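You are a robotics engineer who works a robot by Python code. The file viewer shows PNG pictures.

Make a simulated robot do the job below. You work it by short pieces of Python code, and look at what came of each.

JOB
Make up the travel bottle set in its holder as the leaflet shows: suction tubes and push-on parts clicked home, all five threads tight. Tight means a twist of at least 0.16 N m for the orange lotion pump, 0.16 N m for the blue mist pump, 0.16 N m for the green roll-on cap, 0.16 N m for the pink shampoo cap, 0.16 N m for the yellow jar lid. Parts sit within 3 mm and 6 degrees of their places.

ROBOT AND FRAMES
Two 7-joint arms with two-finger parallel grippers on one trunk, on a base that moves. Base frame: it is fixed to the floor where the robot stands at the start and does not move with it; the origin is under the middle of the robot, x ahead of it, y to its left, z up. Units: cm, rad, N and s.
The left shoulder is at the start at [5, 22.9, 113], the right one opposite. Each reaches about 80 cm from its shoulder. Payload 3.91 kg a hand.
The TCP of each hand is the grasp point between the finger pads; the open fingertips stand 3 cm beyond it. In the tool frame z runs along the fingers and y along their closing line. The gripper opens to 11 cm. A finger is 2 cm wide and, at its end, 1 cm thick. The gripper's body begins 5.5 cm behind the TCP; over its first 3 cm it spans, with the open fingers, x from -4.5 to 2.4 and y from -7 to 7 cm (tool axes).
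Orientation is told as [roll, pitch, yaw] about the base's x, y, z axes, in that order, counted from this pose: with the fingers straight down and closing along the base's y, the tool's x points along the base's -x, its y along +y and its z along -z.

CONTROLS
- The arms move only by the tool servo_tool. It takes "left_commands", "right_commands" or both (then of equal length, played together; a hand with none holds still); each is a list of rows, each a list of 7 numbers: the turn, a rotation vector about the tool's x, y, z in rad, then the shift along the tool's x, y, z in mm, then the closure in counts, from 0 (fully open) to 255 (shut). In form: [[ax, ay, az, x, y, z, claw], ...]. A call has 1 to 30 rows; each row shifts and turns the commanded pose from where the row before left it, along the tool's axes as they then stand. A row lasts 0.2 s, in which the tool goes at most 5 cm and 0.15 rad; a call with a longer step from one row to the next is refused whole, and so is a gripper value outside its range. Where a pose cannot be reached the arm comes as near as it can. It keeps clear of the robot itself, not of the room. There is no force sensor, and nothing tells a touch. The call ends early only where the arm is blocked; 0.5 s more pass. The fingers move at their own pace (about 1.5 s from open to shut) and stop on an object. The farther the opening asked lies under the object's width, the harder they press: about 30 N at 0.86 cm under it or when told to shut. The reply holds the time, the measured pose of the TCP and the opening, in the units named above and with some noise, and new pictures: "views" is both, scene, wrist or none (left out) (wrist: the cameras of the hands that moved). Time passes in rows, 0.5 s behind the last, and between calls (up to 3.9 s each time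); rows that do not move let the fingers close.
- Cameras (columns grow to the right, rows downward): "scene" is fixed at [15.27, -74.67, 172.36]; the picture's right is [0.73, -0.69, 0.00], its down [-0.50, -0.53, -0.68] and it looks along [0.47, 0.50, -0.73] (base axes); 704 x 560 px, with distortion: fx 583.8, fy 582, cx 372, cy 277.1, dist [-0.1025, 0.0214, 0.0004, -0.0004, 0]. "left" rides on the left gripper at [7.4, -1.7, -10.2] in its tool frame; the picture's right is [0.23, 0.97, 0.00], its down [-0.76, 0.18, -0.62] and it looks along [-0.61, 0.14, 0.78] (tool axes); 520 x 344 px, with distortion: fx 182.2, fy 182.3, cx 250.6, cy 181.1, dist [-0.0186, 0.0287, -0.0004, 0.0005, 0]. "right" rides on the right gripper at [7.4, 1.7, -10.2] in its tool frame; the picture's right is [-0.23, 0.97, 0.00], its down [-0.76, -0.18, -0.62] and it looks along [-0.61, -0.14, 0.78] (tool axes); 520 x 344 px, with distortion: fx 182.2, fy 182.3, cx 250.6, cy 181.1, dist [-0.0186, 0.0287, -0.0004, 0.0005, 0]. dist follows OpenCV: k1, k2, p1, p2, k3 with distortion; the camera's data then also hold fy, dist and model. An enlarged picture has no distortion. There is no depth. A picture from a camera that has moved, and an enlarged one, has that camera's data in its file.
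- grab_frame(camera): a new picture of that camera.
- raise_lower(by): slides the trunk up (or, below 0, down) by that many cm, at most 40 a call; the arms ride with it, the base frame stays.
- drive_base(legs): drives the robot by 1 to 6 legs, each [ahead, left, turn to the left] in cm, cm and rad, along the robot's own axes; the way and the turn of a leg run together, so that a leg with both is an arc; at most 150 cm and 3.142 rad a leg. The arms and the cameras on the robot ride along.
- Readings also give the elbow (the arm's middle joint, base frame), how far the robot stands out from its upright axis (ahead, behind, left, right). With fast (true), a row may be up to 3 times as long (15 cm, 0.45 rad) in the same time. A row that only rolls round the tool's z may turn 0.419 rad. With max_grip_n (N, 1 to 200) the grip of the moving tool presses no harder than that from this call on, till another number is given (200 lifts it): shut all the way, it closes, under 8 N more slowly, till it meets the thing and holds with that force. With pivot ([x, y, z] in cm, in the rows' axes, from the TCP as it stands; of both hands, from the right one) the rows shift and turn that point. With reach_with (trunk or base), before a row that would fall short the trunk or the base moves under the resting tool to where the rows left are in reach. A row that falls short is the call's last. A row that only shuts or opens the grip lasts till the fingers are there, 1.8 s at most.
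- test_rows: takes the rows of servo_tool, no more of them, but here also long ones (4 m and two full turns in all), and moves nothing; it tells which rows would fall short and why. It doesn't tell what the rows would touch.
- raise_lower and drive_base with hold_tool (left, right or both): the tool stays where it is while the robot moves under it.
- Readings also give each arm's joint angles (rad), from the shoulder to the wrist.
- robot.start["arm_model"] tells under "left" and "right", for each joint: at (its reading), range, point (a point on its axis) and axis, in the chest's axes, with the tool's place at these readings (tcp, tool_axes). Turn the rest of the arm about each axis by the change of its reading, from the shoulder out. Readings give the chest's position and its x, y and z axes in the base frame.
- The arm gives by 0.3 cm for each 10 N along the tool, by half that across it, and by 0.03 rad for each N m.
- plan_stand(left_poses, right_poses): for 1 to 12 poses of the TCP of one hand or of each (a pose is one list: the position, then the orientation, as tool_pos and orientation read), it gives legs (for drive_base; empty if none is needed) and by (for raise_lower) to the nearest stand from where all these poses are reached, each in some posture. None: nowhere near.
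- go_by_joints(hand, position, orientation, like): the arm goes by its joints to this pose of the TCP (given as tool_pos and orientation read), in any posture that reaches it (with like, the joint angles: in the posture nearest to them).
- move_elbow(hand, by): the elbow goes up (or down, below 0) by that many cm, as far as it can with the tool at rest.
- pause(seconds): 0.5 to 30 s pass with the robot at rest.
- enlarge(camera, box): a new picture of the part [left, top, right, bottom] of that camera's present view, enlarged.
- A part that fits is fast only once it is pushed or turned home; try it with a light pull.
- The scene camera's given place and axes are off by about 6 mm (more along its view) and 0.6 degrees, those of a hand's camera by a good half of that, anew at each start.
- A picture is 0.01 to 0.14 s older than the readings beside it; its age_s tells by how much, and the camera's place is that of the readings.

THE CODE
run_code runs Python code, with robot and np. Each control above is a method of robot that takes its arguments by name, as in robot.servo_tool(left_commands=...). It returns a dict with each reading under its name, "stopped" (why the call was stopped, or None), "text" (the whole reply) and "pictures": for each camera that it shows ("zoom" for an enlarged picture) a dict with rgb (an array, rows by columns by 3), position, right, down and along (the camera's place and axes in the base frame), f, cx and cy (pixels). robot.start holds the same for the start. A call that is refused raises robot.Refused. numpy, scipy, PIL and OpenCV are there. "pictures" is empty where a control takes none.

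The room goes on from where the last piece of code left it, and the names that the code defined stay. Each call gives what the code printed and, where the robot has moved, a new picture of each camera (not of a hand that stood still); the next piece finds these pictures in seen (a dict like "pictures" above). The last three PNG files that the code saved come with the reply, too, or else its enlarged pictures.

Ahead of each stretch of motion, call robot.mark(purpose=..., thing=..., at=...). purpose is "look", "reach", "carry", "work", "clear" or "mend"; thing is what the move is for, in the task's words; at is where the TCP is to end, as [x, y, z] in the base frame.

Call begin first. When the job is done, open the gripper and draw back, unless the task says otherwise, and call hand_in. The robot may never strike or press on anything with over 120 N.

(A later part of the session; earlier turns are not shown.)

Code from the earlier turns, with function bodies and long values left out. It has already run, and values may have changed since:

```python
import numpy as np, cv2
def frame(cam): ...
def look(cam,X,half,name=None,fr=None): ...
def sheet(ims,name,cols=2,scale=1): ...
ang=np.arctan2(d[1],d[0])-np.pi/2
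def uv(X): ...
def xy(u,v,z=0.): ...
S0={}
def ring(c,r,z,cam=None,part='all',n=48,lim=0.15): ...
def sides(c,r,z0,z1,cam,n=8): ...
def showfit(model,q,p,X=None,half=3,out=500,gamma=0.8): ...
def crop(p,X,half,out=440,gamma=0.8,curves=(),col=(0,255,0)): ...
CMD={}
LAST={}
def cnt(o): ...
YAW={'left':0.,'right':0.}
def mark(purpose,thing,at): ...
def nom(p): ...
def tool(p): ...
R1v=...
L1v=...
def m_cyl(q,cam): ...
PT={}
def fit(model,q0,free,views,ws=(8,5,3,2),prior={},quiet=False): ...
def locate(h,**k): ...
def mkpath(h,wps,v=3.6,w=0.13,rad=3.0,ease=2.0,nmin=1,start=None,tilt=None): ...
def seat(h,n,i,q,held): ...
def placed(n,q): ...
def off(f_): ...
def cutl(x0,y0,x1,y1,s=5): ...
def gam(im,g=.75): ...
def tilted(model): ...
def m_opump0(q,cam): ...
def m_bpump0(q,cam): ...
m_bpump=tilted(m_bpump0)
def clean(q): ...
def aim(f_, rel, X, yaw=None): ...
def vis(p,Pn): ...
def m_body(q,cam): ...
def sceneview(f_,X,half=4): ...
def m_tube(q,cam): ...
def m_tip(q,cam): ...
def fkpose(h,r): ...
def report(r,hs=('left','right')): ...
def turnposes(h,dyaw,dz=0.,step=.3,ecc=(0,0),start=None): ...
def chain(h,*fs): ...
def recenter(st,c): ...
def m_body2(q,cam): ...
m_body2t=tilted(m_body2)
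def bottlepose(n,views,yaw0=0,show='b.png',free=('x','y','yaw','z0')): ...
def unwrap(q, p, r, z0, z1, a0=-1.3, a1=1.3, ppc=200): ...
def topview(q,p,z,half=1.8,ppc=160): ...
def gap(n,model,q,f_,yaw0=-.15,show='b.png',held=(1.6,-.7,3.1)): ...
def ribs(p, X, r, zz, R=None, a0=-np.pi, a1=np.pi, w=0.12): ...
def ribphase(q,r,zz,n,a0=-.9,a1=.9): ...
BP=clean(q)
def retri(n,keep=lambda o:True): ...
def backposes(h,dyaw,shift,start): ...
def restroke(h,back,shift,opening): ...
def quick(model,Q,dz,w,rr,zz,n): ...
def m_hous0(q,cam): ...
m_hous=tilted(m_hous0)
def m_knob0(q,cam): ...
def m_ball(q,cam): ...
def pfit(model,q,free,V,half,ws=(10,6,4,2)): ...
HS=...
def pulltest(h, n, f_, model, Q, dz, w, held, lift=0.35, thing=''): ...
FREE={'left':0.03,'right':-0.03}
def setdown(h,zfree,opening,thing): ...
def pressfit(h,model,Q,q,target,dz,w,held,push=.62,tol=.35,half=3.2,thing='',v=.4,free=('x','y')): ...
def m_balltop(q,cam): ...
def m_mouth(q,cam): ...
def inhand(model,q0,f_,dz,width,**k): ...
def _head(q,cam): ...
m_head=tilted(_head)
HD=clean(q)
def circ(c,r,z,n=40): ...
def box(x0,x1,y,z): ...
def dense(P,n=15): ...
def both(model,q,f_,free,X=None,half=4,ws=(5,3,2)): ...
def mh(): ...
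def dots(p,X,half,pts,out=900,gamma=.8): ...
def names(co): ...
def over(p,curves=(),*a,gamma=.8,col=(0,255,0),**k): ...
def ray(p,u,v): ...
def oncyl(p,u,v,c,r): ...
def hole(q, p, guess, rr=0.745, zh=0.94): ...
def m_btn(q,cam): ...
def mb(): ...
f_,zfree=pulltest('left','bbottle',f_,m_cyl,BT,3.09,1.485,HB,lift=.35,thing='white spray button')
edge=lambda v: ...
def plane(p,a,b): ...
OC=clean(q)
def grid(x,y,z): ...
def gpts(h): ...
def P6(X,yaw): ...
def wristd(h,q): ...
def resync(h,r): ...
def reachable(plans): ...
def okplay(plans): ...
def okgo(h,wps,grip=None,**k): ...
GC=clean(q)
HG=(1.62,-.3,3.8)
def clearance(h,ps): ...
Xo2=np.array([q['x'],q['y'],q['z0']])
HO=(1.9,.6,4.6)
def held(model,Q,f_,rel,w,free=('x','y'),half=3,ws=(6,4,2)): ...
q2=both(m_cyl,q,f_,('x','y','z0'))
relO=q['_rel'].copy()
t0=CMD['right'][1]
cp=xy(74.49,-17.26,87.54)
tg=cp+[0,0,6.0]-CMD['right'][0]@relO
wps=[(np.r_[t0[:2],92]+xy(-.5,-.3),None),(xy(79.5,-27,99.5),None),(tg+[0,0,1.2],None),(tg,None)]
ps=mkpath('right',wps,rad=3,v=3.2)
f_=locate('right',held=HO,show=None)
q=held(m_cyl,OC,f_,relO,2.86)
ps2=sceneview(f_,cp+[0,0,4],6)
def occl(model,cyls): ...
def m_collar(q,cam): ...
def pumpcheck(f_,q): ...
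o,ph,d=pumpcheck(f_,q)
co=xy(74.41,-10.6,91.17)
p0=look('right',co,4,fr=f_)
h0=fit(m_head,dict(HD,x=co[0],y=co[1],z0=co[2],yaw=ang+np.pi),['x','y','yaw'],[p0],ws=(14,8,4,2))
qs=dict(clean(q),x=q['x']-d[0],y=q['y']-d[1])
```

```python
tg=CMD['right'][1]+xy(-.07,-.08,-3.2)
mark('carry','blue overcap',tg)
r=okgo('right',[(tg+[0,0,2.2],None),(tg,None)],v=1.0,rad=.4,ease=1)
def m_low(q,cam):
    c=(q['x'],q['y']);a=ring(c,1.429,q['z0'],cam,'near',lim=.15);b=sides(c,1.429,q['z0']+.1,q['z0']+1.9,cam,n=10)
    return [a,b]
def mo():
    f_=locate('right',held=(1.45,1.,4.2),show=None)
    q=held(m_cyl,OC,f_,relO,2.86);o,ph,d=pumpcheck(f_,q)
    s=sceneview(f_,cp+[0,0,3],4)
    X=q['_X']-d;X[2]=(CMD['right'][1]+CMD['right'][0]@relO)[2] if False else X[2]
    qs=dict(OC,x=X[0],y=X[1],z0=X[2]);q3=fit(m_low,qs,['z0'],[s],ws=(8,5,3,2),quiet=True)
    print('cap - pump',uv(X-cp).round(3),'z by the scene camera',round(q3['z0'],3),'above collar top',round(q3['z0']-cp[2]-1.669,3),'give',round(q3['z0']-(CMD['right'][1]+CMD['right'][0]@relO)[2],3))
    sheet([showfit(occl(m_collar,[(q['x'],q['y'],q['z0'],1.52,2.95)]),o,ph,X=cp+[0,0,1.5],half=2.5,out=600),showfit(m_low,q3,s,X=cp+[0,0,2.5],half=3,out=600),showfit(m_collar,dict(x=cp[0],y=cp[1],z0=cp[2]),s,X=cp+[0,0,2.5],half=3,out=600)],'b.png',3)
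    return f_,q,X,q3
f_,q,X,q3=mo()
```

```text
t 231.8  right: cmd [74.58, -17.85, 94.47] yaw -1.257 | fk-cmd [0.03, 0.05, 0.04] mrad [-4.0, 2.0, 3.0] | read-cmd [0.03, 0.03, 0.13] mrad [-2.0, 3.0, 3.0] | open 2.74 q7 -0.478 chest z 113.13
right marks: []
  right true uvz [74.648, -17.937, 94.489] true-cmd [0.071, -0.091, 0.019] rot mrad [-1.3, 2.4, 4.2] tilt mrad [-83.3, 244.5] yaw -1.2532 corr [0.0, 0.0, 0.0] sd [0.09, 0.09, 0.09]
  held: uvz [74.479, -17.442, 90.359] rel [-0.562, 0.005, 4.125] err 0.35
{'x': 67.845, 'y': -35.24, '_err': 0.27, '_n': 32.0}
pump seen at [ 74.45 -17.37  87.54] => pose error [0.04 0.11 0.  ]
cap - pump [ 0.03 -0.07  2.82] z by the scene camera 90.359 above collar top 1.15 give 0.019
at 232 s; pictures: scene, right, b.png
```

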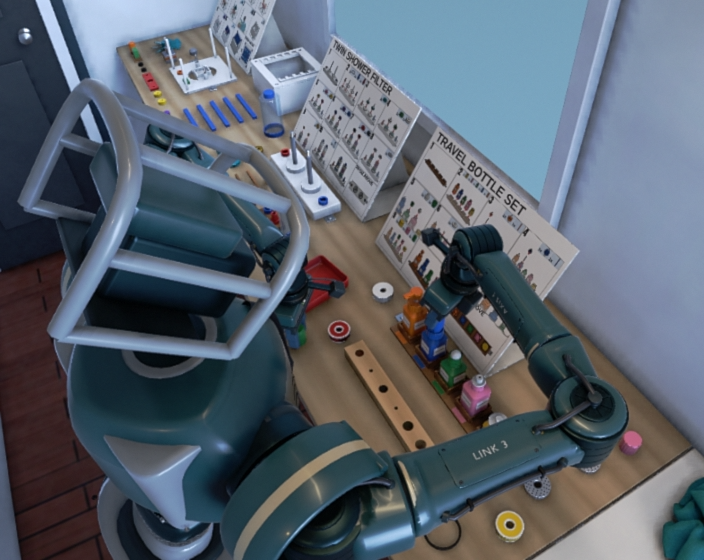

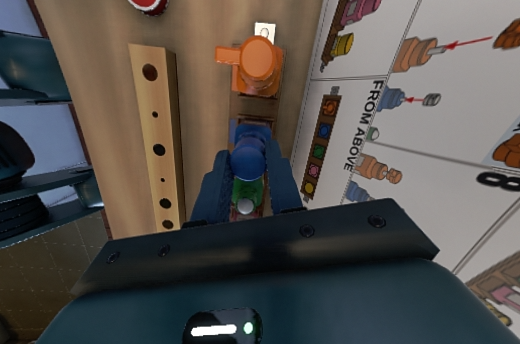

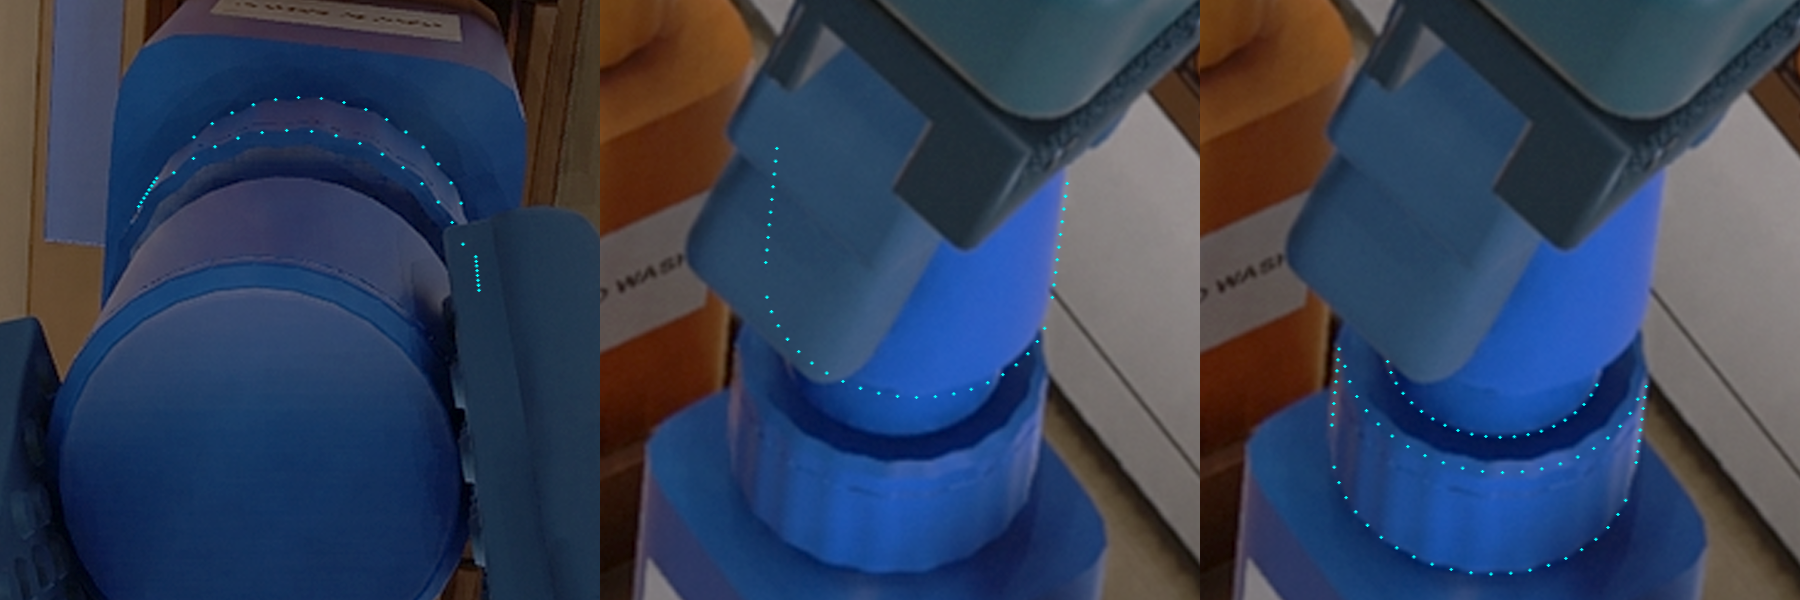

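```python
tg=CMD['right'][1]+xy(-.03,.06,-1.2)
mark('work','blue overcap: push onto the mist pump',tg)
r=okgo('right',[(tg+[0,0,1.0],None),(tg,None)],v=.35,rad=.08,ease=1)
f_,q,X,q3=mo()
```

```text
t 233.1  right: cmd [74.55, -17.79, 93.27] yaw -1.257 | fk-cmd [-0.0, 0.02, 0.21] mrad [-2.0, 0.0, 3.0] | read-cmd [-0.02, 0.02, 0.09] mrad [-1.0, 1.0, 3.0] | open 2.74 q7 -0.478 chest z 113.14
right marks: []
  right true uvz [74.545, -17.762, 93.361] true-cmd [-0.002, 0.023, 0.09] rot mrad [0.4, 1.0, 4.7] tilt mrad [-82.1, 246.2] yaw -1.2521 corr [0.0, 0.0, 0.0] sd [0.09, 0.09, 0.09]
  held: uvz [74.376, -17.266, 89.231] rel [-0.565, -0.002, 4.124] err 0.3
{'x': 67.824, 'y': -35.077, '_err': 0.317, '_n': 29.0}
pump seen at [ 74.39 -17.22  87.54] => pose error [ 0.1  -0.04  0.  ]
cap - pump [-0.01 -0.04  1.69] z by the scene camera 89.231 above collar top 0.022 give 0.091
at 233 s; pictures: scene, right, b.png
```

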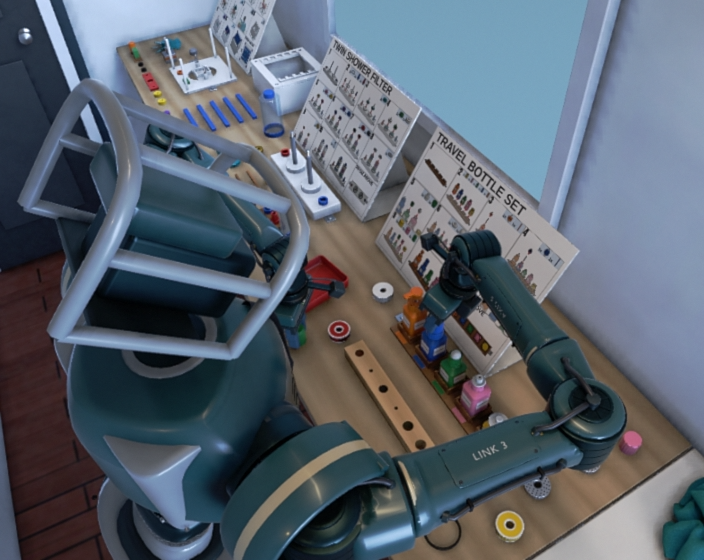

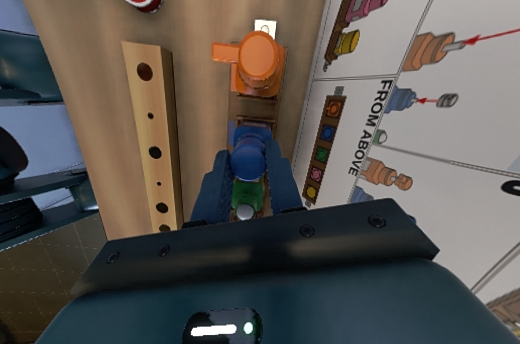

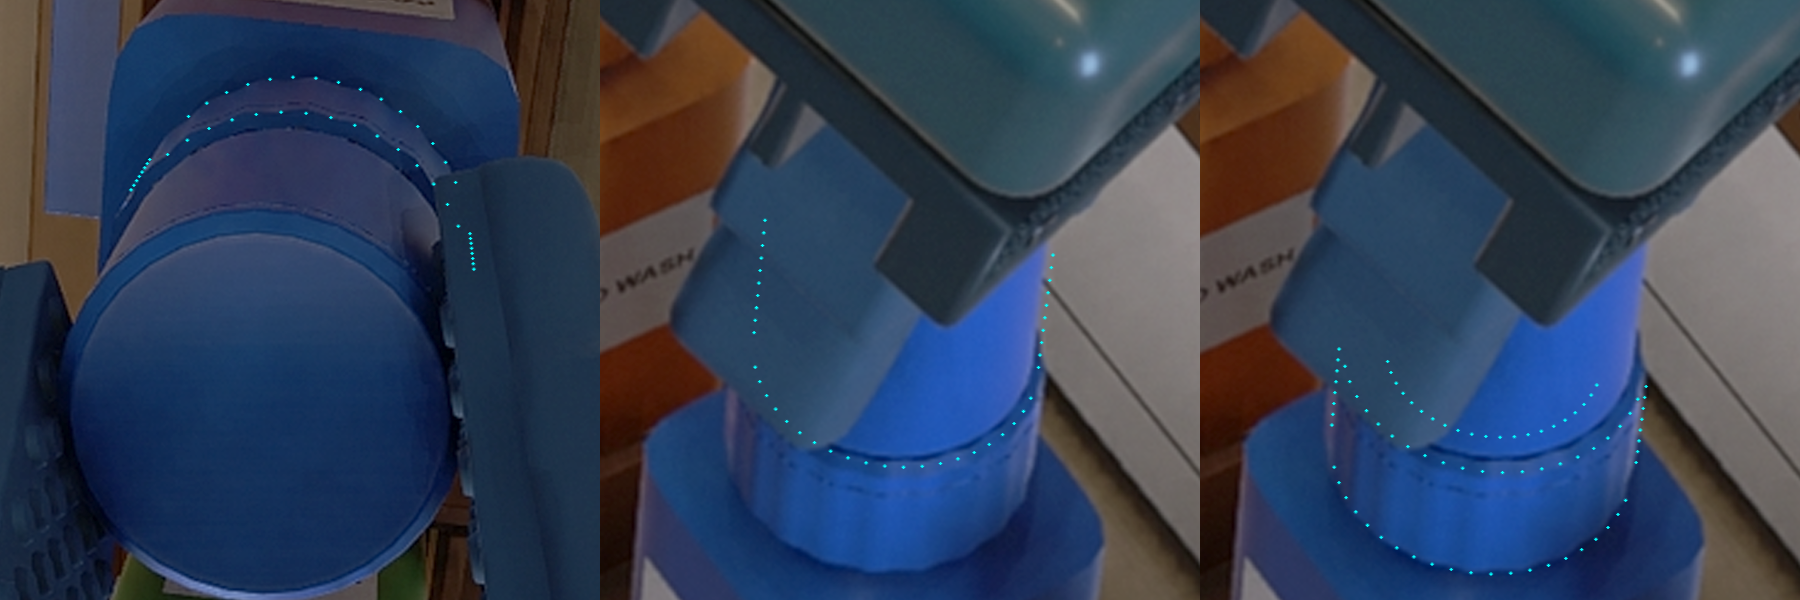

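```python
z_touch=CMD['right'][1][2]
tg=CMD['right'][1]-[0,0,.72]
mark('work','blue overcap: press home',tg)
r=okgo('right',[(tg,None)],v=.3,ease=1)
sA=sceneview(frame('right'),cp+[0,0,0],5)
zr=[np.mean([robot.grab_frame(camera='right')['pictures']['right']['position'][2] for _ in range(3)])]
f_=locate('right',held=(1.45,1.,4.2),show=None);kA=bottlepose('bbottle',[sA],0,show=None,free=('x','y','yaw'))
give=tool(f_)[1][2]-CMD['right'][1][2];print('give',give)
zfree=CMD['right'][1][2]+give
tg=np.r_[CMD['right'][1][:2],zfree+.38]
mark('work','blue overcap: light pull',tg)
r=okgo('right',[(tg,None)],v=.45,ease=1)
sB=sceneview(frame('right'),cp+[0,0,0],5)
kB=fit(m_body2t,dict(clean(kA),z0=kA['z0']+.2),['z0','yaw'],[sB],ws=(14,8,4,2),quiet=True);print('bottle rose',kB['z0']-kA['z0'])
sheet([crop(s,cp+[0,0,-.5],4,out=800) for s in(sA,sB)],'b.png',2)
```

```text
t 233.9  right: cmd [74.55, -17.79, 92.55] yaw -1.257 | fk-cmd [0.03, -0.01, 0.89] mrad [-0.0, 1.0, 3.0] | read-cmd [-0.02, 0.04, 0.78] mrad [2.0, 1.0, 1.0] | open 2.74 q7 -0.482 chest z 113.21
right marks: []
  right true uvz [74.599, -17.783, 93.254] true-cmd [0.052, 0.002, 0.703] rot mrad [1.8, 0.5, 4.2] tilt mrad [-81.5, 247.6] yaw -1.2524 corr [0.0, 0.0, 0.0] sd [0.09, 0.09, 0.09]
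Traceback (most recent call last):
  File "code140", line 7, in <module>
    f_=locate('right',held=(1.45,1.,4.2),show=None);kA=bottlepose('bbottle',[sA],0,show=None,free=('x','y','yaw'))
                                                       ~~~~~~~~~~^^^^^^^^^^^^^^^^^^^^^^^^^^^^^^^^^^^^^^^^^^^^^^^^^
  File "code58", line 25, in bottlepose
    k=fit(m_body2t,b,list(free),views,ws=(12,8,4,2),quiet=True)
  File "code47", line 15, in vis
    R,t=tool(p['tool']);op=p['tool']['hide'][0];c=pose(p)[1];d=c-Pn;d/=np.linalg.norm(d,axis=1)[:,None]
                           ~~~~~~~~~^^^^^^^^
KeyError: 'hide'
at 234 s; pictures: scene, 1340_zoom.png
```

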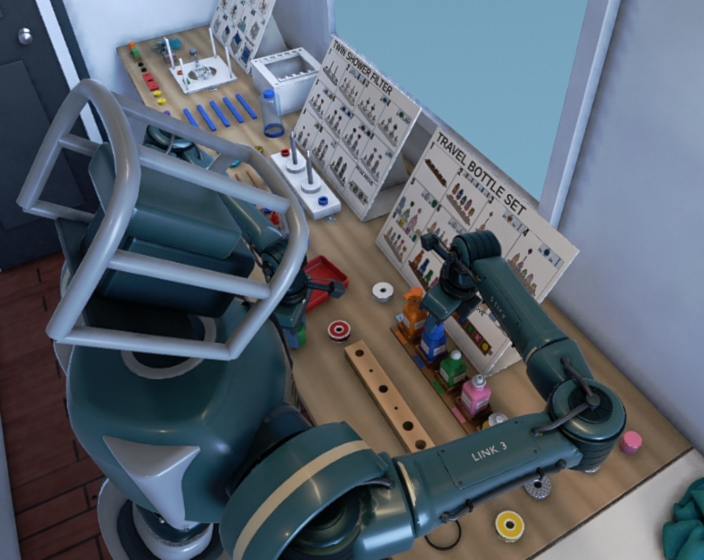

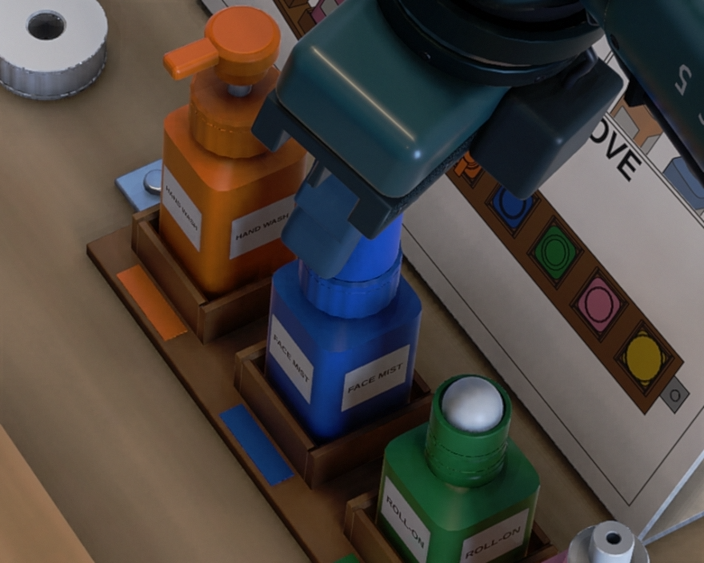

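```python
sA=sceneview(f_,cp,5);kA=bottlepose('bbottle',[sA],0,show=None,free=('x','y','yaw'))
zfree=CMD['right'][1][2]+.72
tg=np.r_[CMD['right'][1][:2],zfree+.38]
mark('work','blue overcap: light pull',tg)
r=okgo('right',[(tg,None)],v=.45,ease=1)
f_=locate('right',held=(1.45,1.,4.2),show=None);sB=sceneview(f_,cp,5)
kB=fit(m_body2t,dict(clean(kA),z0=kA['z0']+.2),['z0','yaw'],[sB],ws=(14,8,4,2),quiet=True);print('bottle rose',kB['z0']-kA['z0'])
sheet([crop(s,cp+[0,0,.5],3,out=800) for s in(sA,sB)],'b.png',2)
```

```text
bbottle uvz [74.46, -17.22, 80.67] yaw deg -0.2 tilt 0 0 err 0.13
t 235.1  right: cmd [74.55, -17.79, 93.65] yaw -1.257 | fk-cmd [-0.06, 0.04, 0.01] mrad [-2.0, 3.0, 2.0] | read-cmd [0.08, -0.05, 0.01] mrad [-4.0, 3.0, 2.0] | open 2.74 q7 -0.478 chest z 113.15
right marks: []
  right true uvz [74.517, -17.832, 93.706] true-cmd [-0.03, -0.047, 0.056] rot mrad [-2.7, 2.3, 4.6] tilt mrad [-83.3, 243.2] yaw -1.2529 corr [0.0, 0.0, 0.0] sd [0.09, 0.09, 0.09]
bottle rose 0.16399307311876044
at 235 s; pictures: scene, b.png
```

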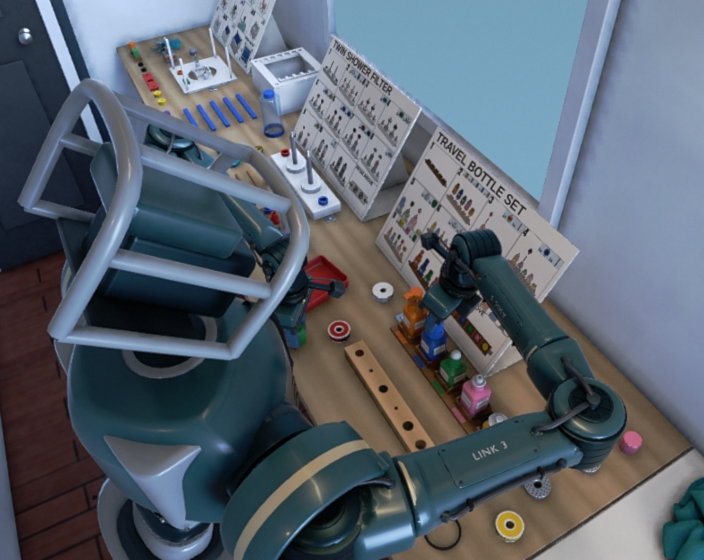

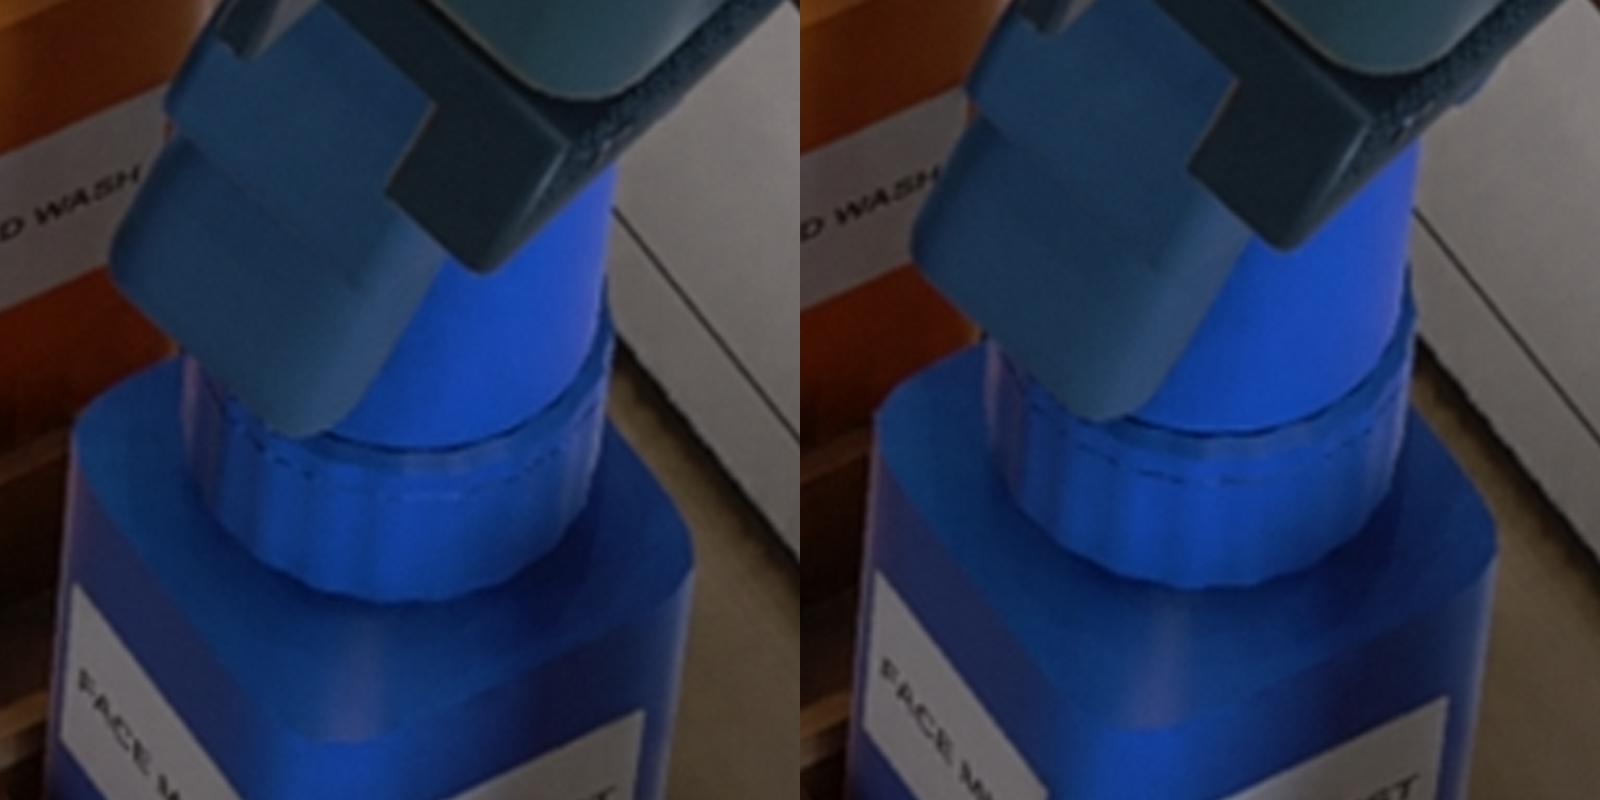

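```python
r=setdown('right',93.46,4.2,'blue overcap')
PC=clean(PT['pcap']);PC['z0']=80.06;Xp=np.array([PC['x'],PC['y'],80.06])
s=look('scene',Xp+[0,0,1.4],4);nom(s)
vs=[s,S0['pcap'],R1v['pcap'],L1v['pcap']]
q=fit(m_cyl,PC,['x','y'],vs[:3],ws=(10,6,3,2));q=fit(m_cyl,clean(q),['x','y','r','H','b'],vs[:3],ws=(5,3,2));print(uv([q['x'],q['y'],q['z0']]))
sheet([showfit(m_cyl,q,p,half=3.2,out=450) for p in vs],'b.png',4)
pz=look('scene',xy(94,-50,85),14);nom(pz);sheet([crop(pz,xy(94,-50,85),14,out=800)],'a.png',1)
```

```text
t 236.1  right: cmd [74.55, -17.79, 93.42] yaw -1.257 | fk-cmd [0.03, 0.03, 0.06] mrad [-2.0, 2.0, 2.0] | read-cmd [0.01, -0.01, 0.05] mrad [-4.0, 3.0, 2.0] | open 4.23 q7 -0.48 chest z 113.16
{'x': 78.346, 'y': -71.773, '_err': 0.617, '_n': 209.0}
{'x': 78.302, 'y': -71.758, 'r': 1.558, 'H': 2.813, 'b': 0.018, '_err': 0.186, '_n': 214.0}
[ 93.61 -50.17  80.06]
at 236 s; pictures: scene, right, b.png, a.png
```

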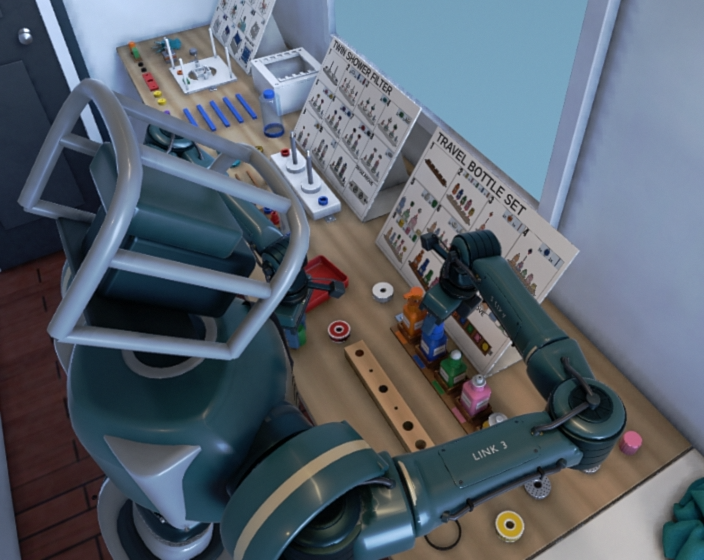

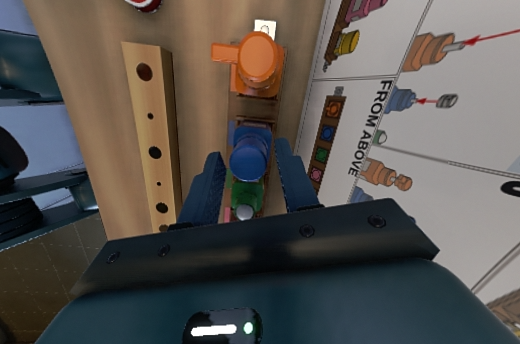

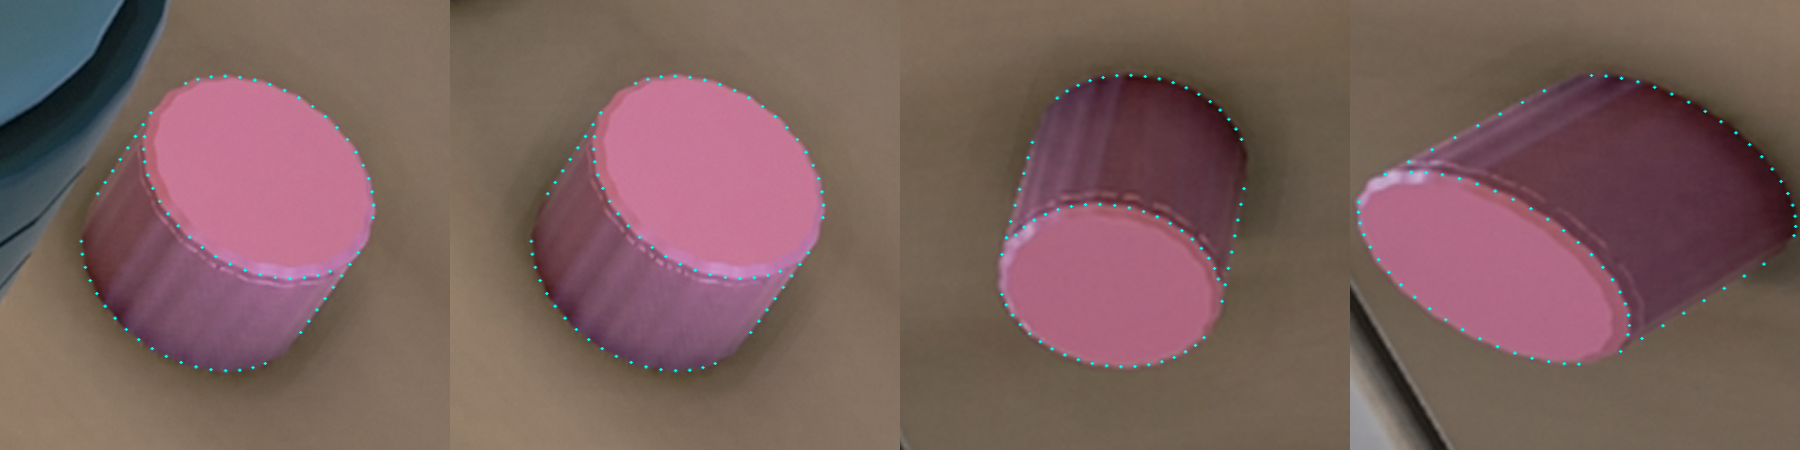

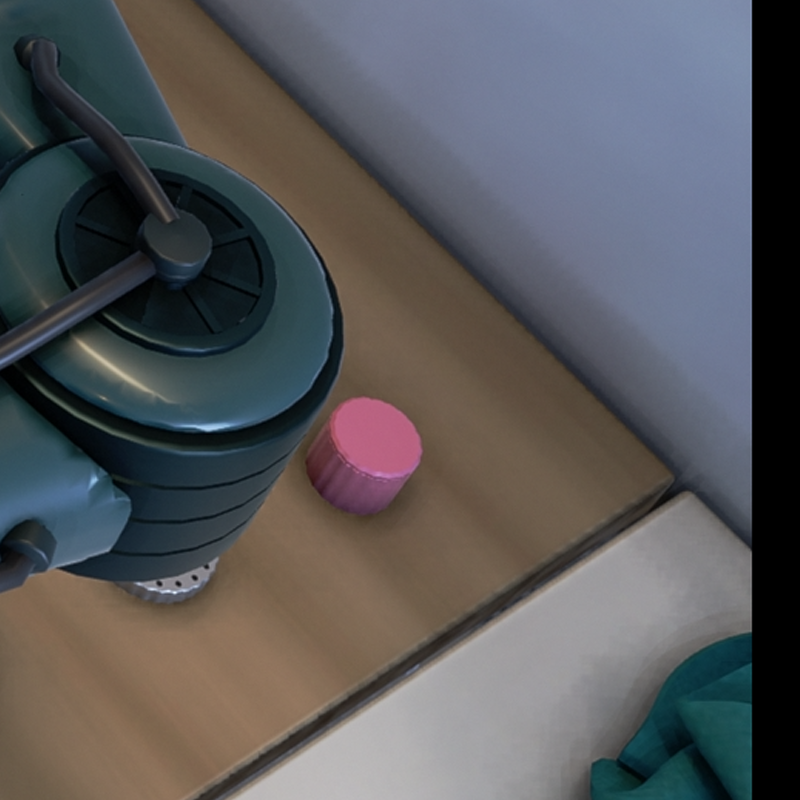

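```python
PC=clean(q);PC.update(H=2.9,b=.12,r=1.55);Xp=np.array([PC['x'],PC['y'],80.06]);ypk=.3
t0=CMD['right'][1]
wps=[(np.r_[t0[:2],98.5],YAW['right']),(xy(79,-37,98),-.55),(np.r_[Xp[:2],92],ypk),(np.r_[Xp[:2],87.2],ypk)]
ps=mkpath('right',wps,rad=[3,3,6,3,3],w=.125,v=3.4,tilt=[0,0,0]);print(clearance('right',ps));print([np.r_[uv(p[1]),p[2]].round(1).tolist() for p in ps])
assert min(clearance('right',ps))>3 and reachable({'right':(ps+[(ps[-1][0],np.r_[Xp[:2],83.6],ypk)],cnt(4.2))})
mark('reach','pink shampoo cap',np.r_[Xp[:2],83.7])
r=okplay({'right':(ps,cnt(4.2))})
f_=locate('right',held=None,show=None)
ph=look('right',Xp+[0,0,1.5],3.5,fr=f_);nom(ph);ph['hide']=(4.2,None)
q=fit(m_cyl,PC,['x','y'],[ph],ws=(12,8,4,2));print(uv([q['x'],q['y'],q['z0']]))
sheet([showfit(m_cyl,q,ph,half=3.5,out=600)],'b.png',1)
```

```text
[7.2, 8.4, 8.9, 8.4, 8.0, 7.9, 8.5, 9.4, 9.6, 9.9, 10.7, 11.8, 13.3, 15.1, 16.7, 16.8, 16.8]
[[74.5, -17.8, 94.3, -1.3], [74.6, -17.9, 96.8, -1.3], [75.2, -20.4, 98.4, -1.2], [75.9, -23.7, 98.3, -1.0], [76.7, -26.9, 98.3, -0.9], [77.4, -30.2, 98.2, -0.8], [78.2, -33.5, 98.1, -0.7], [79.2, -36.5, 97.8, -0.6], [81.0, -38.8, 97.2, -0.4], [83.1, -40.7, 96.3, -0.3], [85.2, -42.6, 95.4, -0.2], [87.3, -44.5, 94.6, -0.1], [89.5, -46.4, 93.7, 0.1], [91.6, -48.3, 92.6, 0.2], [93.4, -50.0, 90.5, 0.3], [93.6, -50.2, 88.0, 0.3], [93.6, -50.2, 87.2, 0.3]]
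t 239.9  right: cmd [93.61, -50.17, 87.2] yaw 0.300 | fk-cmd [0.18, -0.07, 0.04] mrad [5.0, -3.0, 1.0] | read-cmd [0.08, 0.06, 0.09] mrad [3.0, -1.0, 1.0] | open 4.23 q7 -2.967 chest z 113.12
right marks: ['ksp', 'oring2']
  right true uvz [93.781, -50.124, 87.122] true-cmd [0.169, 0.049, -0.078] rot mrad [4.4, -3.0, 3.5] tilt mrad [3.0, 4.4] yaw 0.3035 corr [0.12, 0.08, -0.13] sd [0.03, 0.01, 0.03]
{'x': 78.332, 'y': -71.709, '_err': 0.306, '_n': 68.0}
[ 93.63 -50.12  80.06]
at 240 s; pictures: scene, right, b.png
```

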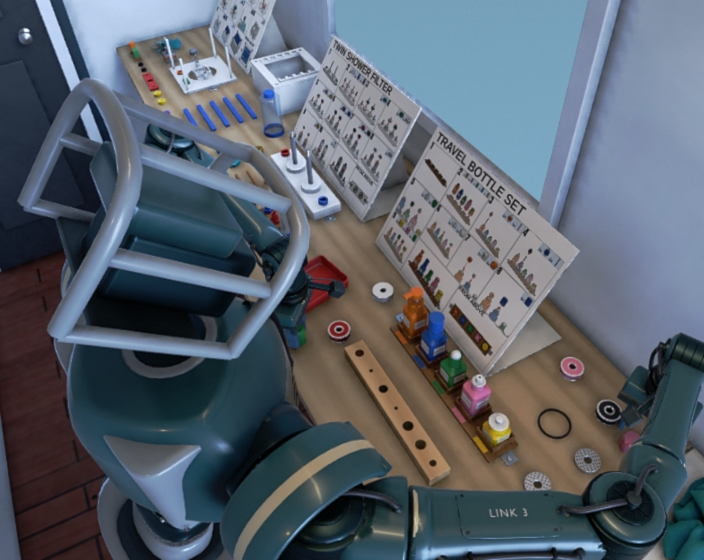

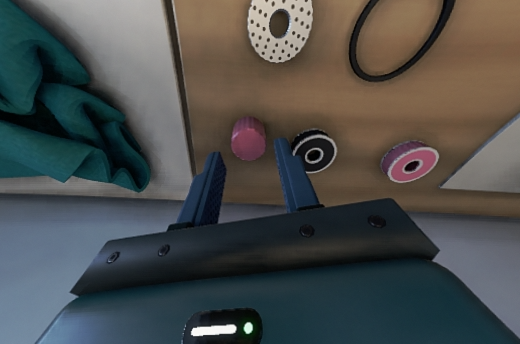

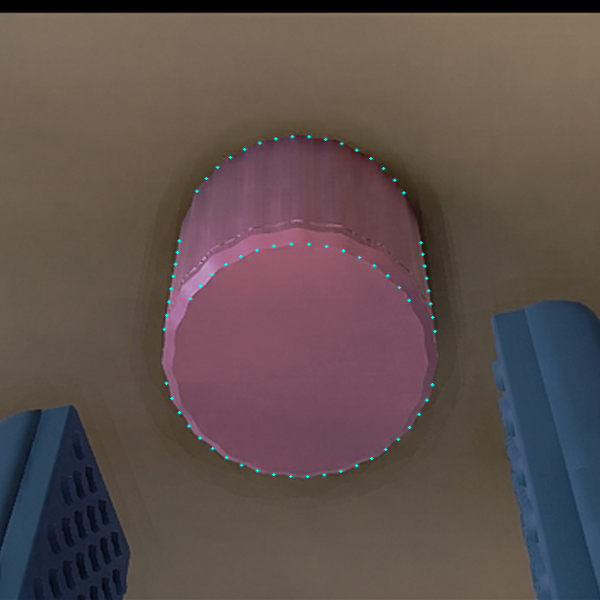

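```python
PC=clean(q);Xp=np.array([PC['x'],PC['y'],80.06])
tg=aim(f_,np.array([0,0,3.4]),Xp,yaw=.22)
mark('reach','pink shampoo cap',tg)
ps=mkpath('right',[(tg+[0,0,2.5],.22),(tg,.22)],v=1.5,rad=.5,ease=1)
r=okplay({'right':(ps+[ps[-1]]*2,[cnt(4.2)]*(len(ps)+1)+[255])})
HP=(1.62,.4,3.5)
fR=locate('right',held=HP,show=None);qp=held(m_cyl,PC,fR,np.array([0,0,3.4]),3.1,free=('x','y','z0'))
LAST['hand']='left'
t0=CMD['left'][1];cg=xy(74.43,-23.8,87.68);ys=4.6
tg=cg+[0,0,7.6]
wps=[(np.r_[t0[:2],90],YAW['left']+.1),(xy(63,-13,97.5),3.5),(tg+[0,0,2],ys-.1),(tg,ys)]
ps=mkpath('left',wps,rad=[3,3,5,1.8,3],w=.145,v=3.2);print([np.r_[uv(p[1]),p[2]].round(1).tolist() for p in ps])
mark('carry','green roll-on cap',cg+[0,0,3.1])
r=okplay({'left':(ps,None)})
f_=locate('left',held=HG,show=None)
q=held(m_cyl,GC,f_,np.array([0.05,0,3.7]),3.09,free=('x','y','z0'));q2=both(m_cyl,q,f_,('x','y','z0'),X=cg+[0,0,4],half=6)
ph=look('left',cg+[0,0,0],4.5,fr=f_);ph['hide']=(3.09,HG);nom(ph)
c=xy(74.43,-23.8,87.71);hs=fit(m_hous,dict(HS,x=c[0],y=c[1],z0=c[2]),['x','y','z0'],[ph,q2['_s']],ws=(8,5,3,2));print(uv([hs['x'],hs['y'],hs['z0']]))
k=bottlepose('gbottle',[ph,q2['_s']],0,show=None)
sheet([showfit(m_hous,hs,ph,half=3.5,out=600),showfit(m_hous,hs,q2['_s'],half=3.5,out=600),showfit(m_cyl,q2,q2['_s'],half=3.5,out=600)],'b.png',3)
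```

```text
t 241.8  right: cmd [93.45, -50.18, 83.54] yaw 0.220 | fk-cmd [0.12, -0.04, -0.1] mrad [-2.0, 1.0, 2.0] | read-cmd [0.04, 0.14, -0.03] mrad [-0.0, 2.0, 1.0] | open 3.01 q7 -2.896 chest z 113.12
right marks: ['ksp']
  right true uvz [93.533, -50.171, 83.459] true-cmd [0.085, 0.01, -0.078] rot mrad [-0.4, 0.3, 0.8] tilt mrad [-0.3, -0.4] yaw 0.2208 corr [0.02, -0.09, -0.03] sd [0.06, 0.02, 0.07]
  held: uvz [93.585, -50.168, 80.113] rel [-0.053, -0.008, 3.347] err 0.46
[[53.6, -0.8, 84.5, 2.4], [53.6, -0.8, 86.8, 2.4], [54.1, -1.4, 89.7, 2.5], [55.3, -3.0, 91.3, 2.7], [56.6, -4.6, 92.3, 2.8], [57.9, -6.3, 93.4, 3.0], [59.1, -8.0, 94.4, 3.1], [60.4, -9.7, 95.4, 3.2], [61.7, -11.3, 96.5, 3.4], [63.1, -12.9, 97.1, 3.5], [64.6, -14.5, 97.4, 3.6], [66.1, -16.0, 97.4, 3.8], [67.7, -17.5, 97.4, 3.9], [69.3, -18.9, 97.4, 4.1], [70.9, -20.4, 97.3, 4.2], [72.4, -21.9, 97.3, 4.3], [73.8, -23.2, 96.9, 4.5], [74.4, -23.8, 96.0, 4.6], [74.4, -23.8, 95.3, 4.6]]
t 246.1  left: cmd [74.43, -23.8, 95.28] yaw 4.600 | fk-cmd [0.17, -0.19, -0.15] mrad [3.0, -0.0, 1.0] | read-cmd [0.08, -0.03, -0.1] mrad [3.0, -1.0, 4.0] | open 3.05 q7 2.566 chest z 113.15
left marks: ['lab2']
  left true uvz [74.612, -23.811, 95.052] true-cmd [0.182, -0.011, -0.228] rot mrad [1.5, 0.4, 0.3] tilt mrad [-0.4, 1.5] yaw -1.6829 corr [0.04, 0.11, -0.03] sd [0.03, 0.03, 0.09]
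  held: uvz [74.627, -23.7, 91.408] rel [0.107, 0.004, 3.644] err 0.43
  both: uvz [74.629, -23.668, 91.46] rel [0.139, 0.003, 3.592] yaw 0.0 tilt 0 0 err 0.42
{'x': 66.262, 'y': -41.465, 'z0': 87.68, '_err': 0.387, '_n': 169.0}
[ 74.46 -23.8   87.68]
  gbottle uvz [74.45, -23.78, 80.65] yaw deg 0.2 tilt 0 0 err 0.2
at 246 s; pictures: scene, right, left, b.png
```

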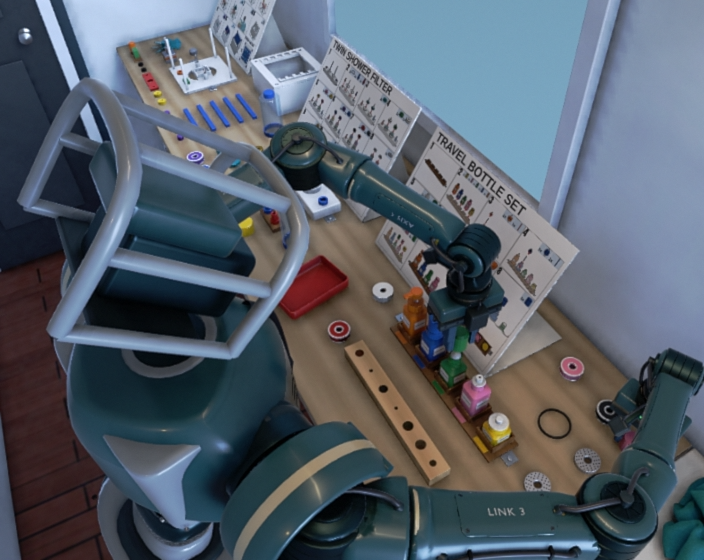

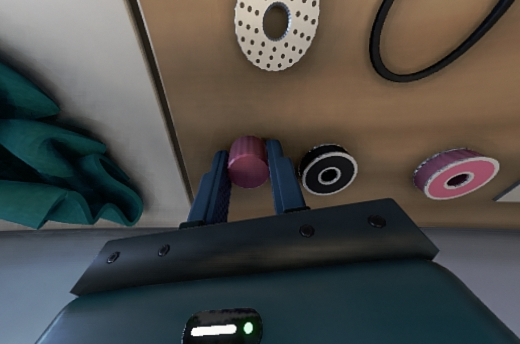

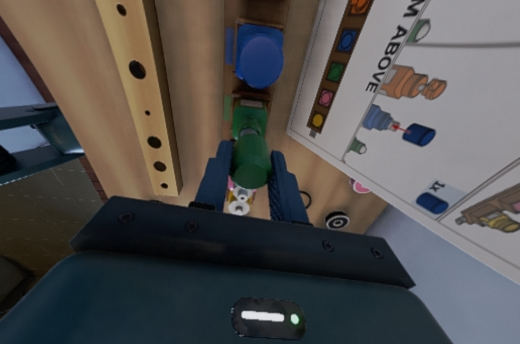

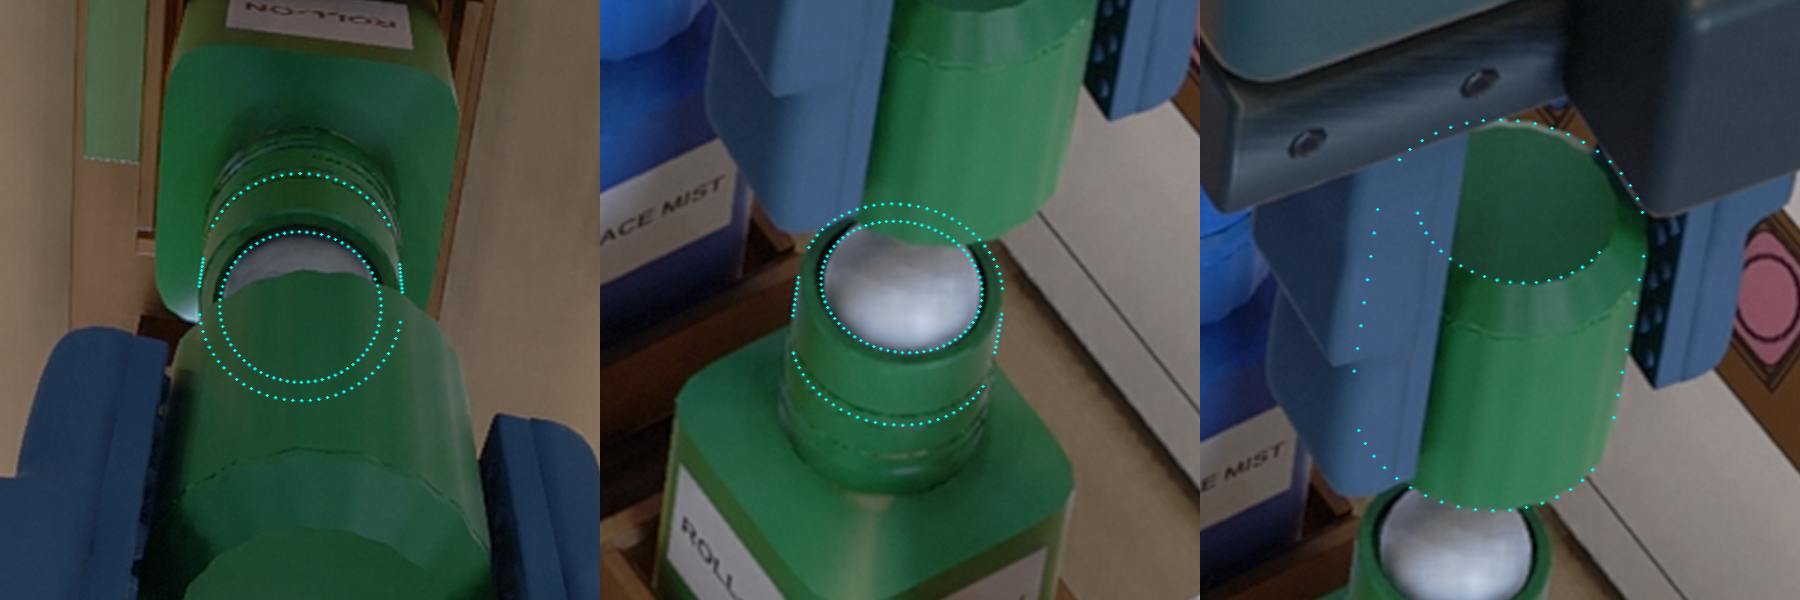

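```python
relG=np.array([.12,.004,3.63]);cg=np.array([hs['x'],hs['y'],87.68]);ys=4.93
tg=aim(f_,relG,cg+[0,0,1.5],yaw=ys)
mark('carry','green roll-on cap',tg)
r=okgo('left',[(tg+[0,0,1.3],ys-.05),(tg,ys)],v=.8,rad=.4,ease=1,w=.12)
def m_neck(q,cam):
    c=(q['x'],q['y']);z0=q['z0']
    return [ring(c,HS['r'],z0,cam,'near',lim=.2),sides(c,HS['r'],z0+.1,z0+1.1,cam)]
def mg():
    f_=locate('left',held=HG,show=None)
    q=held(m_cyl,GC,f_,relG,3.09);q2=both(m_cyl,q,f_,('x','y','z0'),X=cg+[0,0,1.5],half=6)
    ph=look('left',cg+[0,0,-2],4.5,fr=f_);ph['hide']=(3.09,HG);nom(ph)
    k=bottlepose('gbottle',[ph,q2['_s']],0,show=None,free=('x','y','yaw','z0'))
    d=np.array([q['x']-k['x'],q['y']-k['y'],q['z0']-87.68]);print('cap - bottle (z: over neck top)',uv(d).round(3))
    sheet([showfit(m_body2t,k,ph,X=cg-[0,0,2],half=4,out=600),showfit(m_cyl,q,q['_p'],half=3.2,out=600),showfit(m_cyl,q2,q2['_s'],X=cg+[0,0,1],half=4,out=600)],'b.png',3)
    return f_,q,q2,k,d
f_,q,q2,k,d=mg()
```

```text
t 247.5  left: cmd [74.3, -23.91, 93.04] yaw 4.930 | fk-cmd [0.19, -0.02, -0.16] mrad [4.0, 1.0, 1.0] | read-cmd [0.09, 0.05, -0.08] mrad [1.0, 1.0, -1.0] | open 3.05 q7 2.899 chest z 113.15
left marks: ['lab1', 'lab2']
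  left true uvz [74.459, -23.876, 92.841] true-cmd [0.16, 0.032, -0.198] rot mrad [2.2, 2.4, -1.6] tilt mrad [-2.4, 2.2] yaw -1.3548 corr [-0.01, -0.02, 0.05] sd [0.02, 0.02, 0.02]
  held: uvz [74.428, -23.754, 89.211] rel [0.116, 0.002, 3.63] err 0.48
  both: uvz [74.426, -23.749, 89.219] rel [0.122, 0.002, 3.622] yaw 0.0 tilt 0 0 err 0.46
  gbottle uvz [74.46, -23.78, 80.66] yaw deg 0.2 tilt 0 0 err 0.12
cap - bottle (z: over neck top) [-0.03  0.02  1.53]
at 248 s; pictures: scene, left, b.png
```

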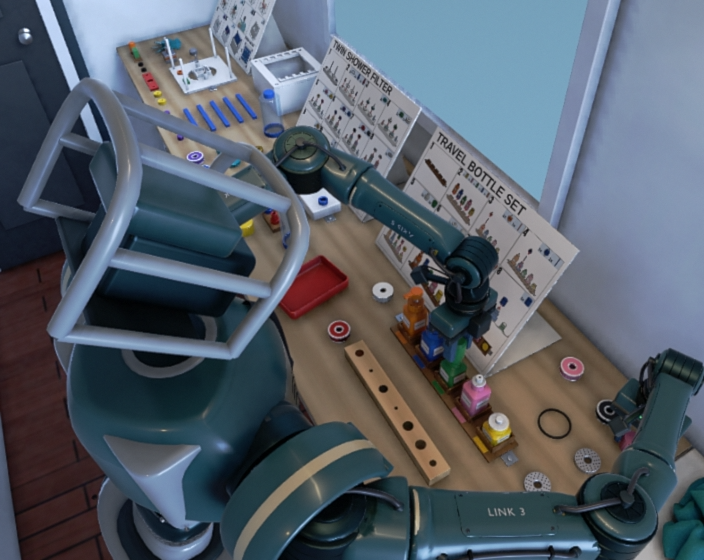

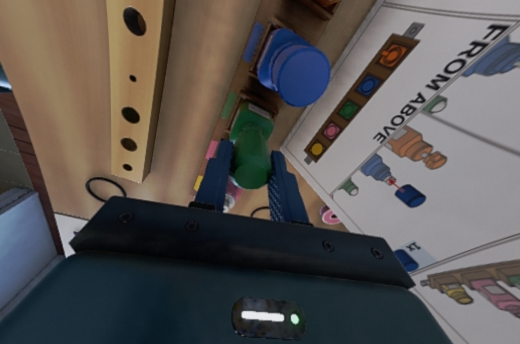

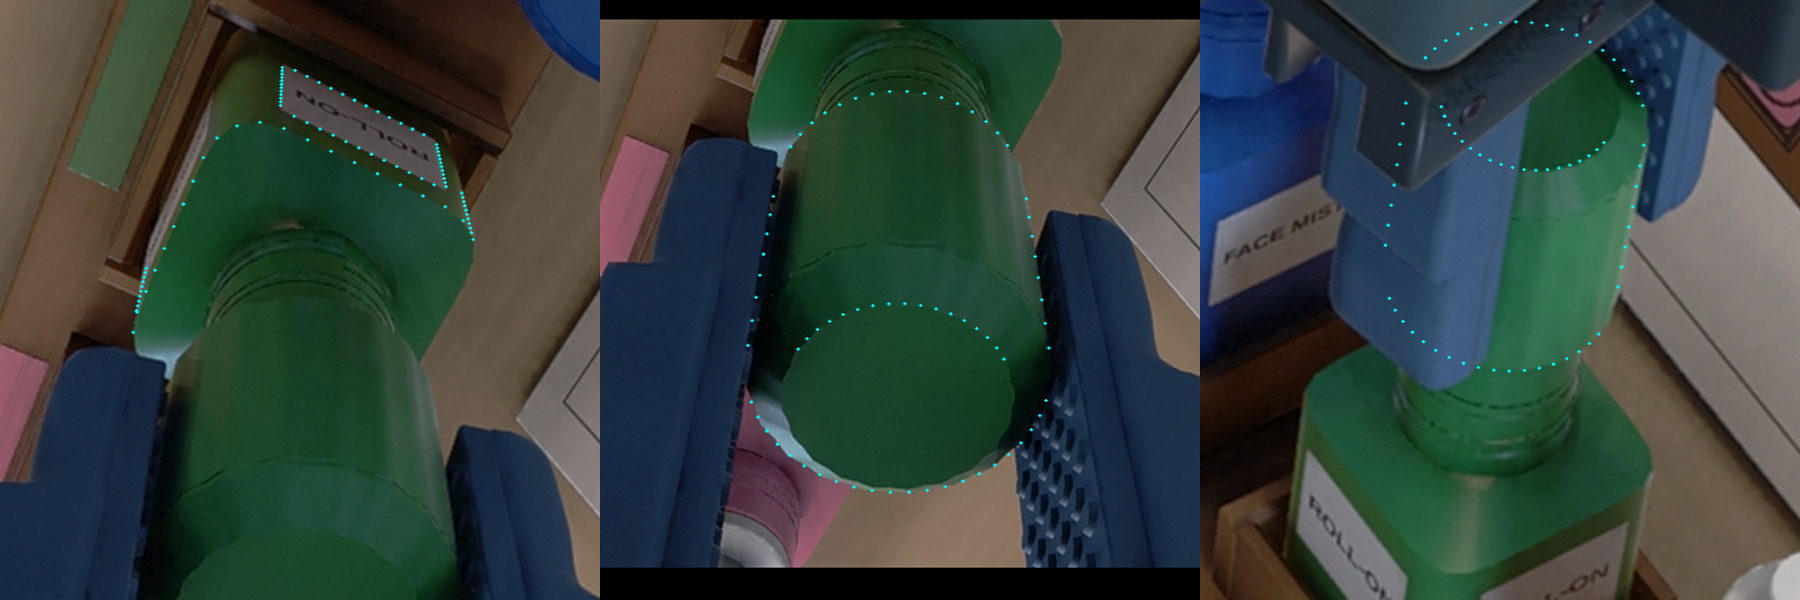

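```python
FREE['left']=off(f_)[2]
tg=CMD['left'][1]+[-d[0],-d[1],-2.38]
mark('carry','green roll-on cap',tg)
r=okgo('left',[(tg+[0,0,2.15],None),(tg,None)],v=.55,rad=.1,ease=1)
f_,q,q2,k,d=mg();print('give',off(f_)[2]-FREE['left'])
```

```text
t 249.1  left: cmd [74.33, -23.93, 90.66] yaw 4.930 | fk-cmd [0.15, -0.1, -0.05] mrad [1.0, 1.0, -3.0] | read-cmd [0.12, -0.02, -0.07] mrad [-1.0, 2.0, -2.0] | open 3.05 q7 2.901 chest z 113.16
left marks: ['lab1', 'lab2']
  left true uvz [74.449, -23.889, 90.587] true-cmd [0.117, 0.04, -0.072] rot mrad [1.0, 0.9, -3.4] tilt mrad [-0.9, 1.0] yaw -1.3566 corr [0.12, 0.11, -0.01] sd [0.02, 0.02, 0.02]
  held: uvz [74.42, -23.775, 86.957] rel [0.114, -0.002, 3.63] err 0.41
  both: uvz [74.42, -23.772, 86.959] rel [0.117, -0.001, 3.627] yaw 0.0 tilt 0 0 err 0.37
  gbottle uvz [74.43, -23.75, 80.67] yaw deg 0.1 tilt 0 0 err 0.22
cap - bottle (z: over neck top) [-0.01 -0.02 -0.72]
give 0.12577724553280234
at 249 s; pictures: scene, left, b.png
```

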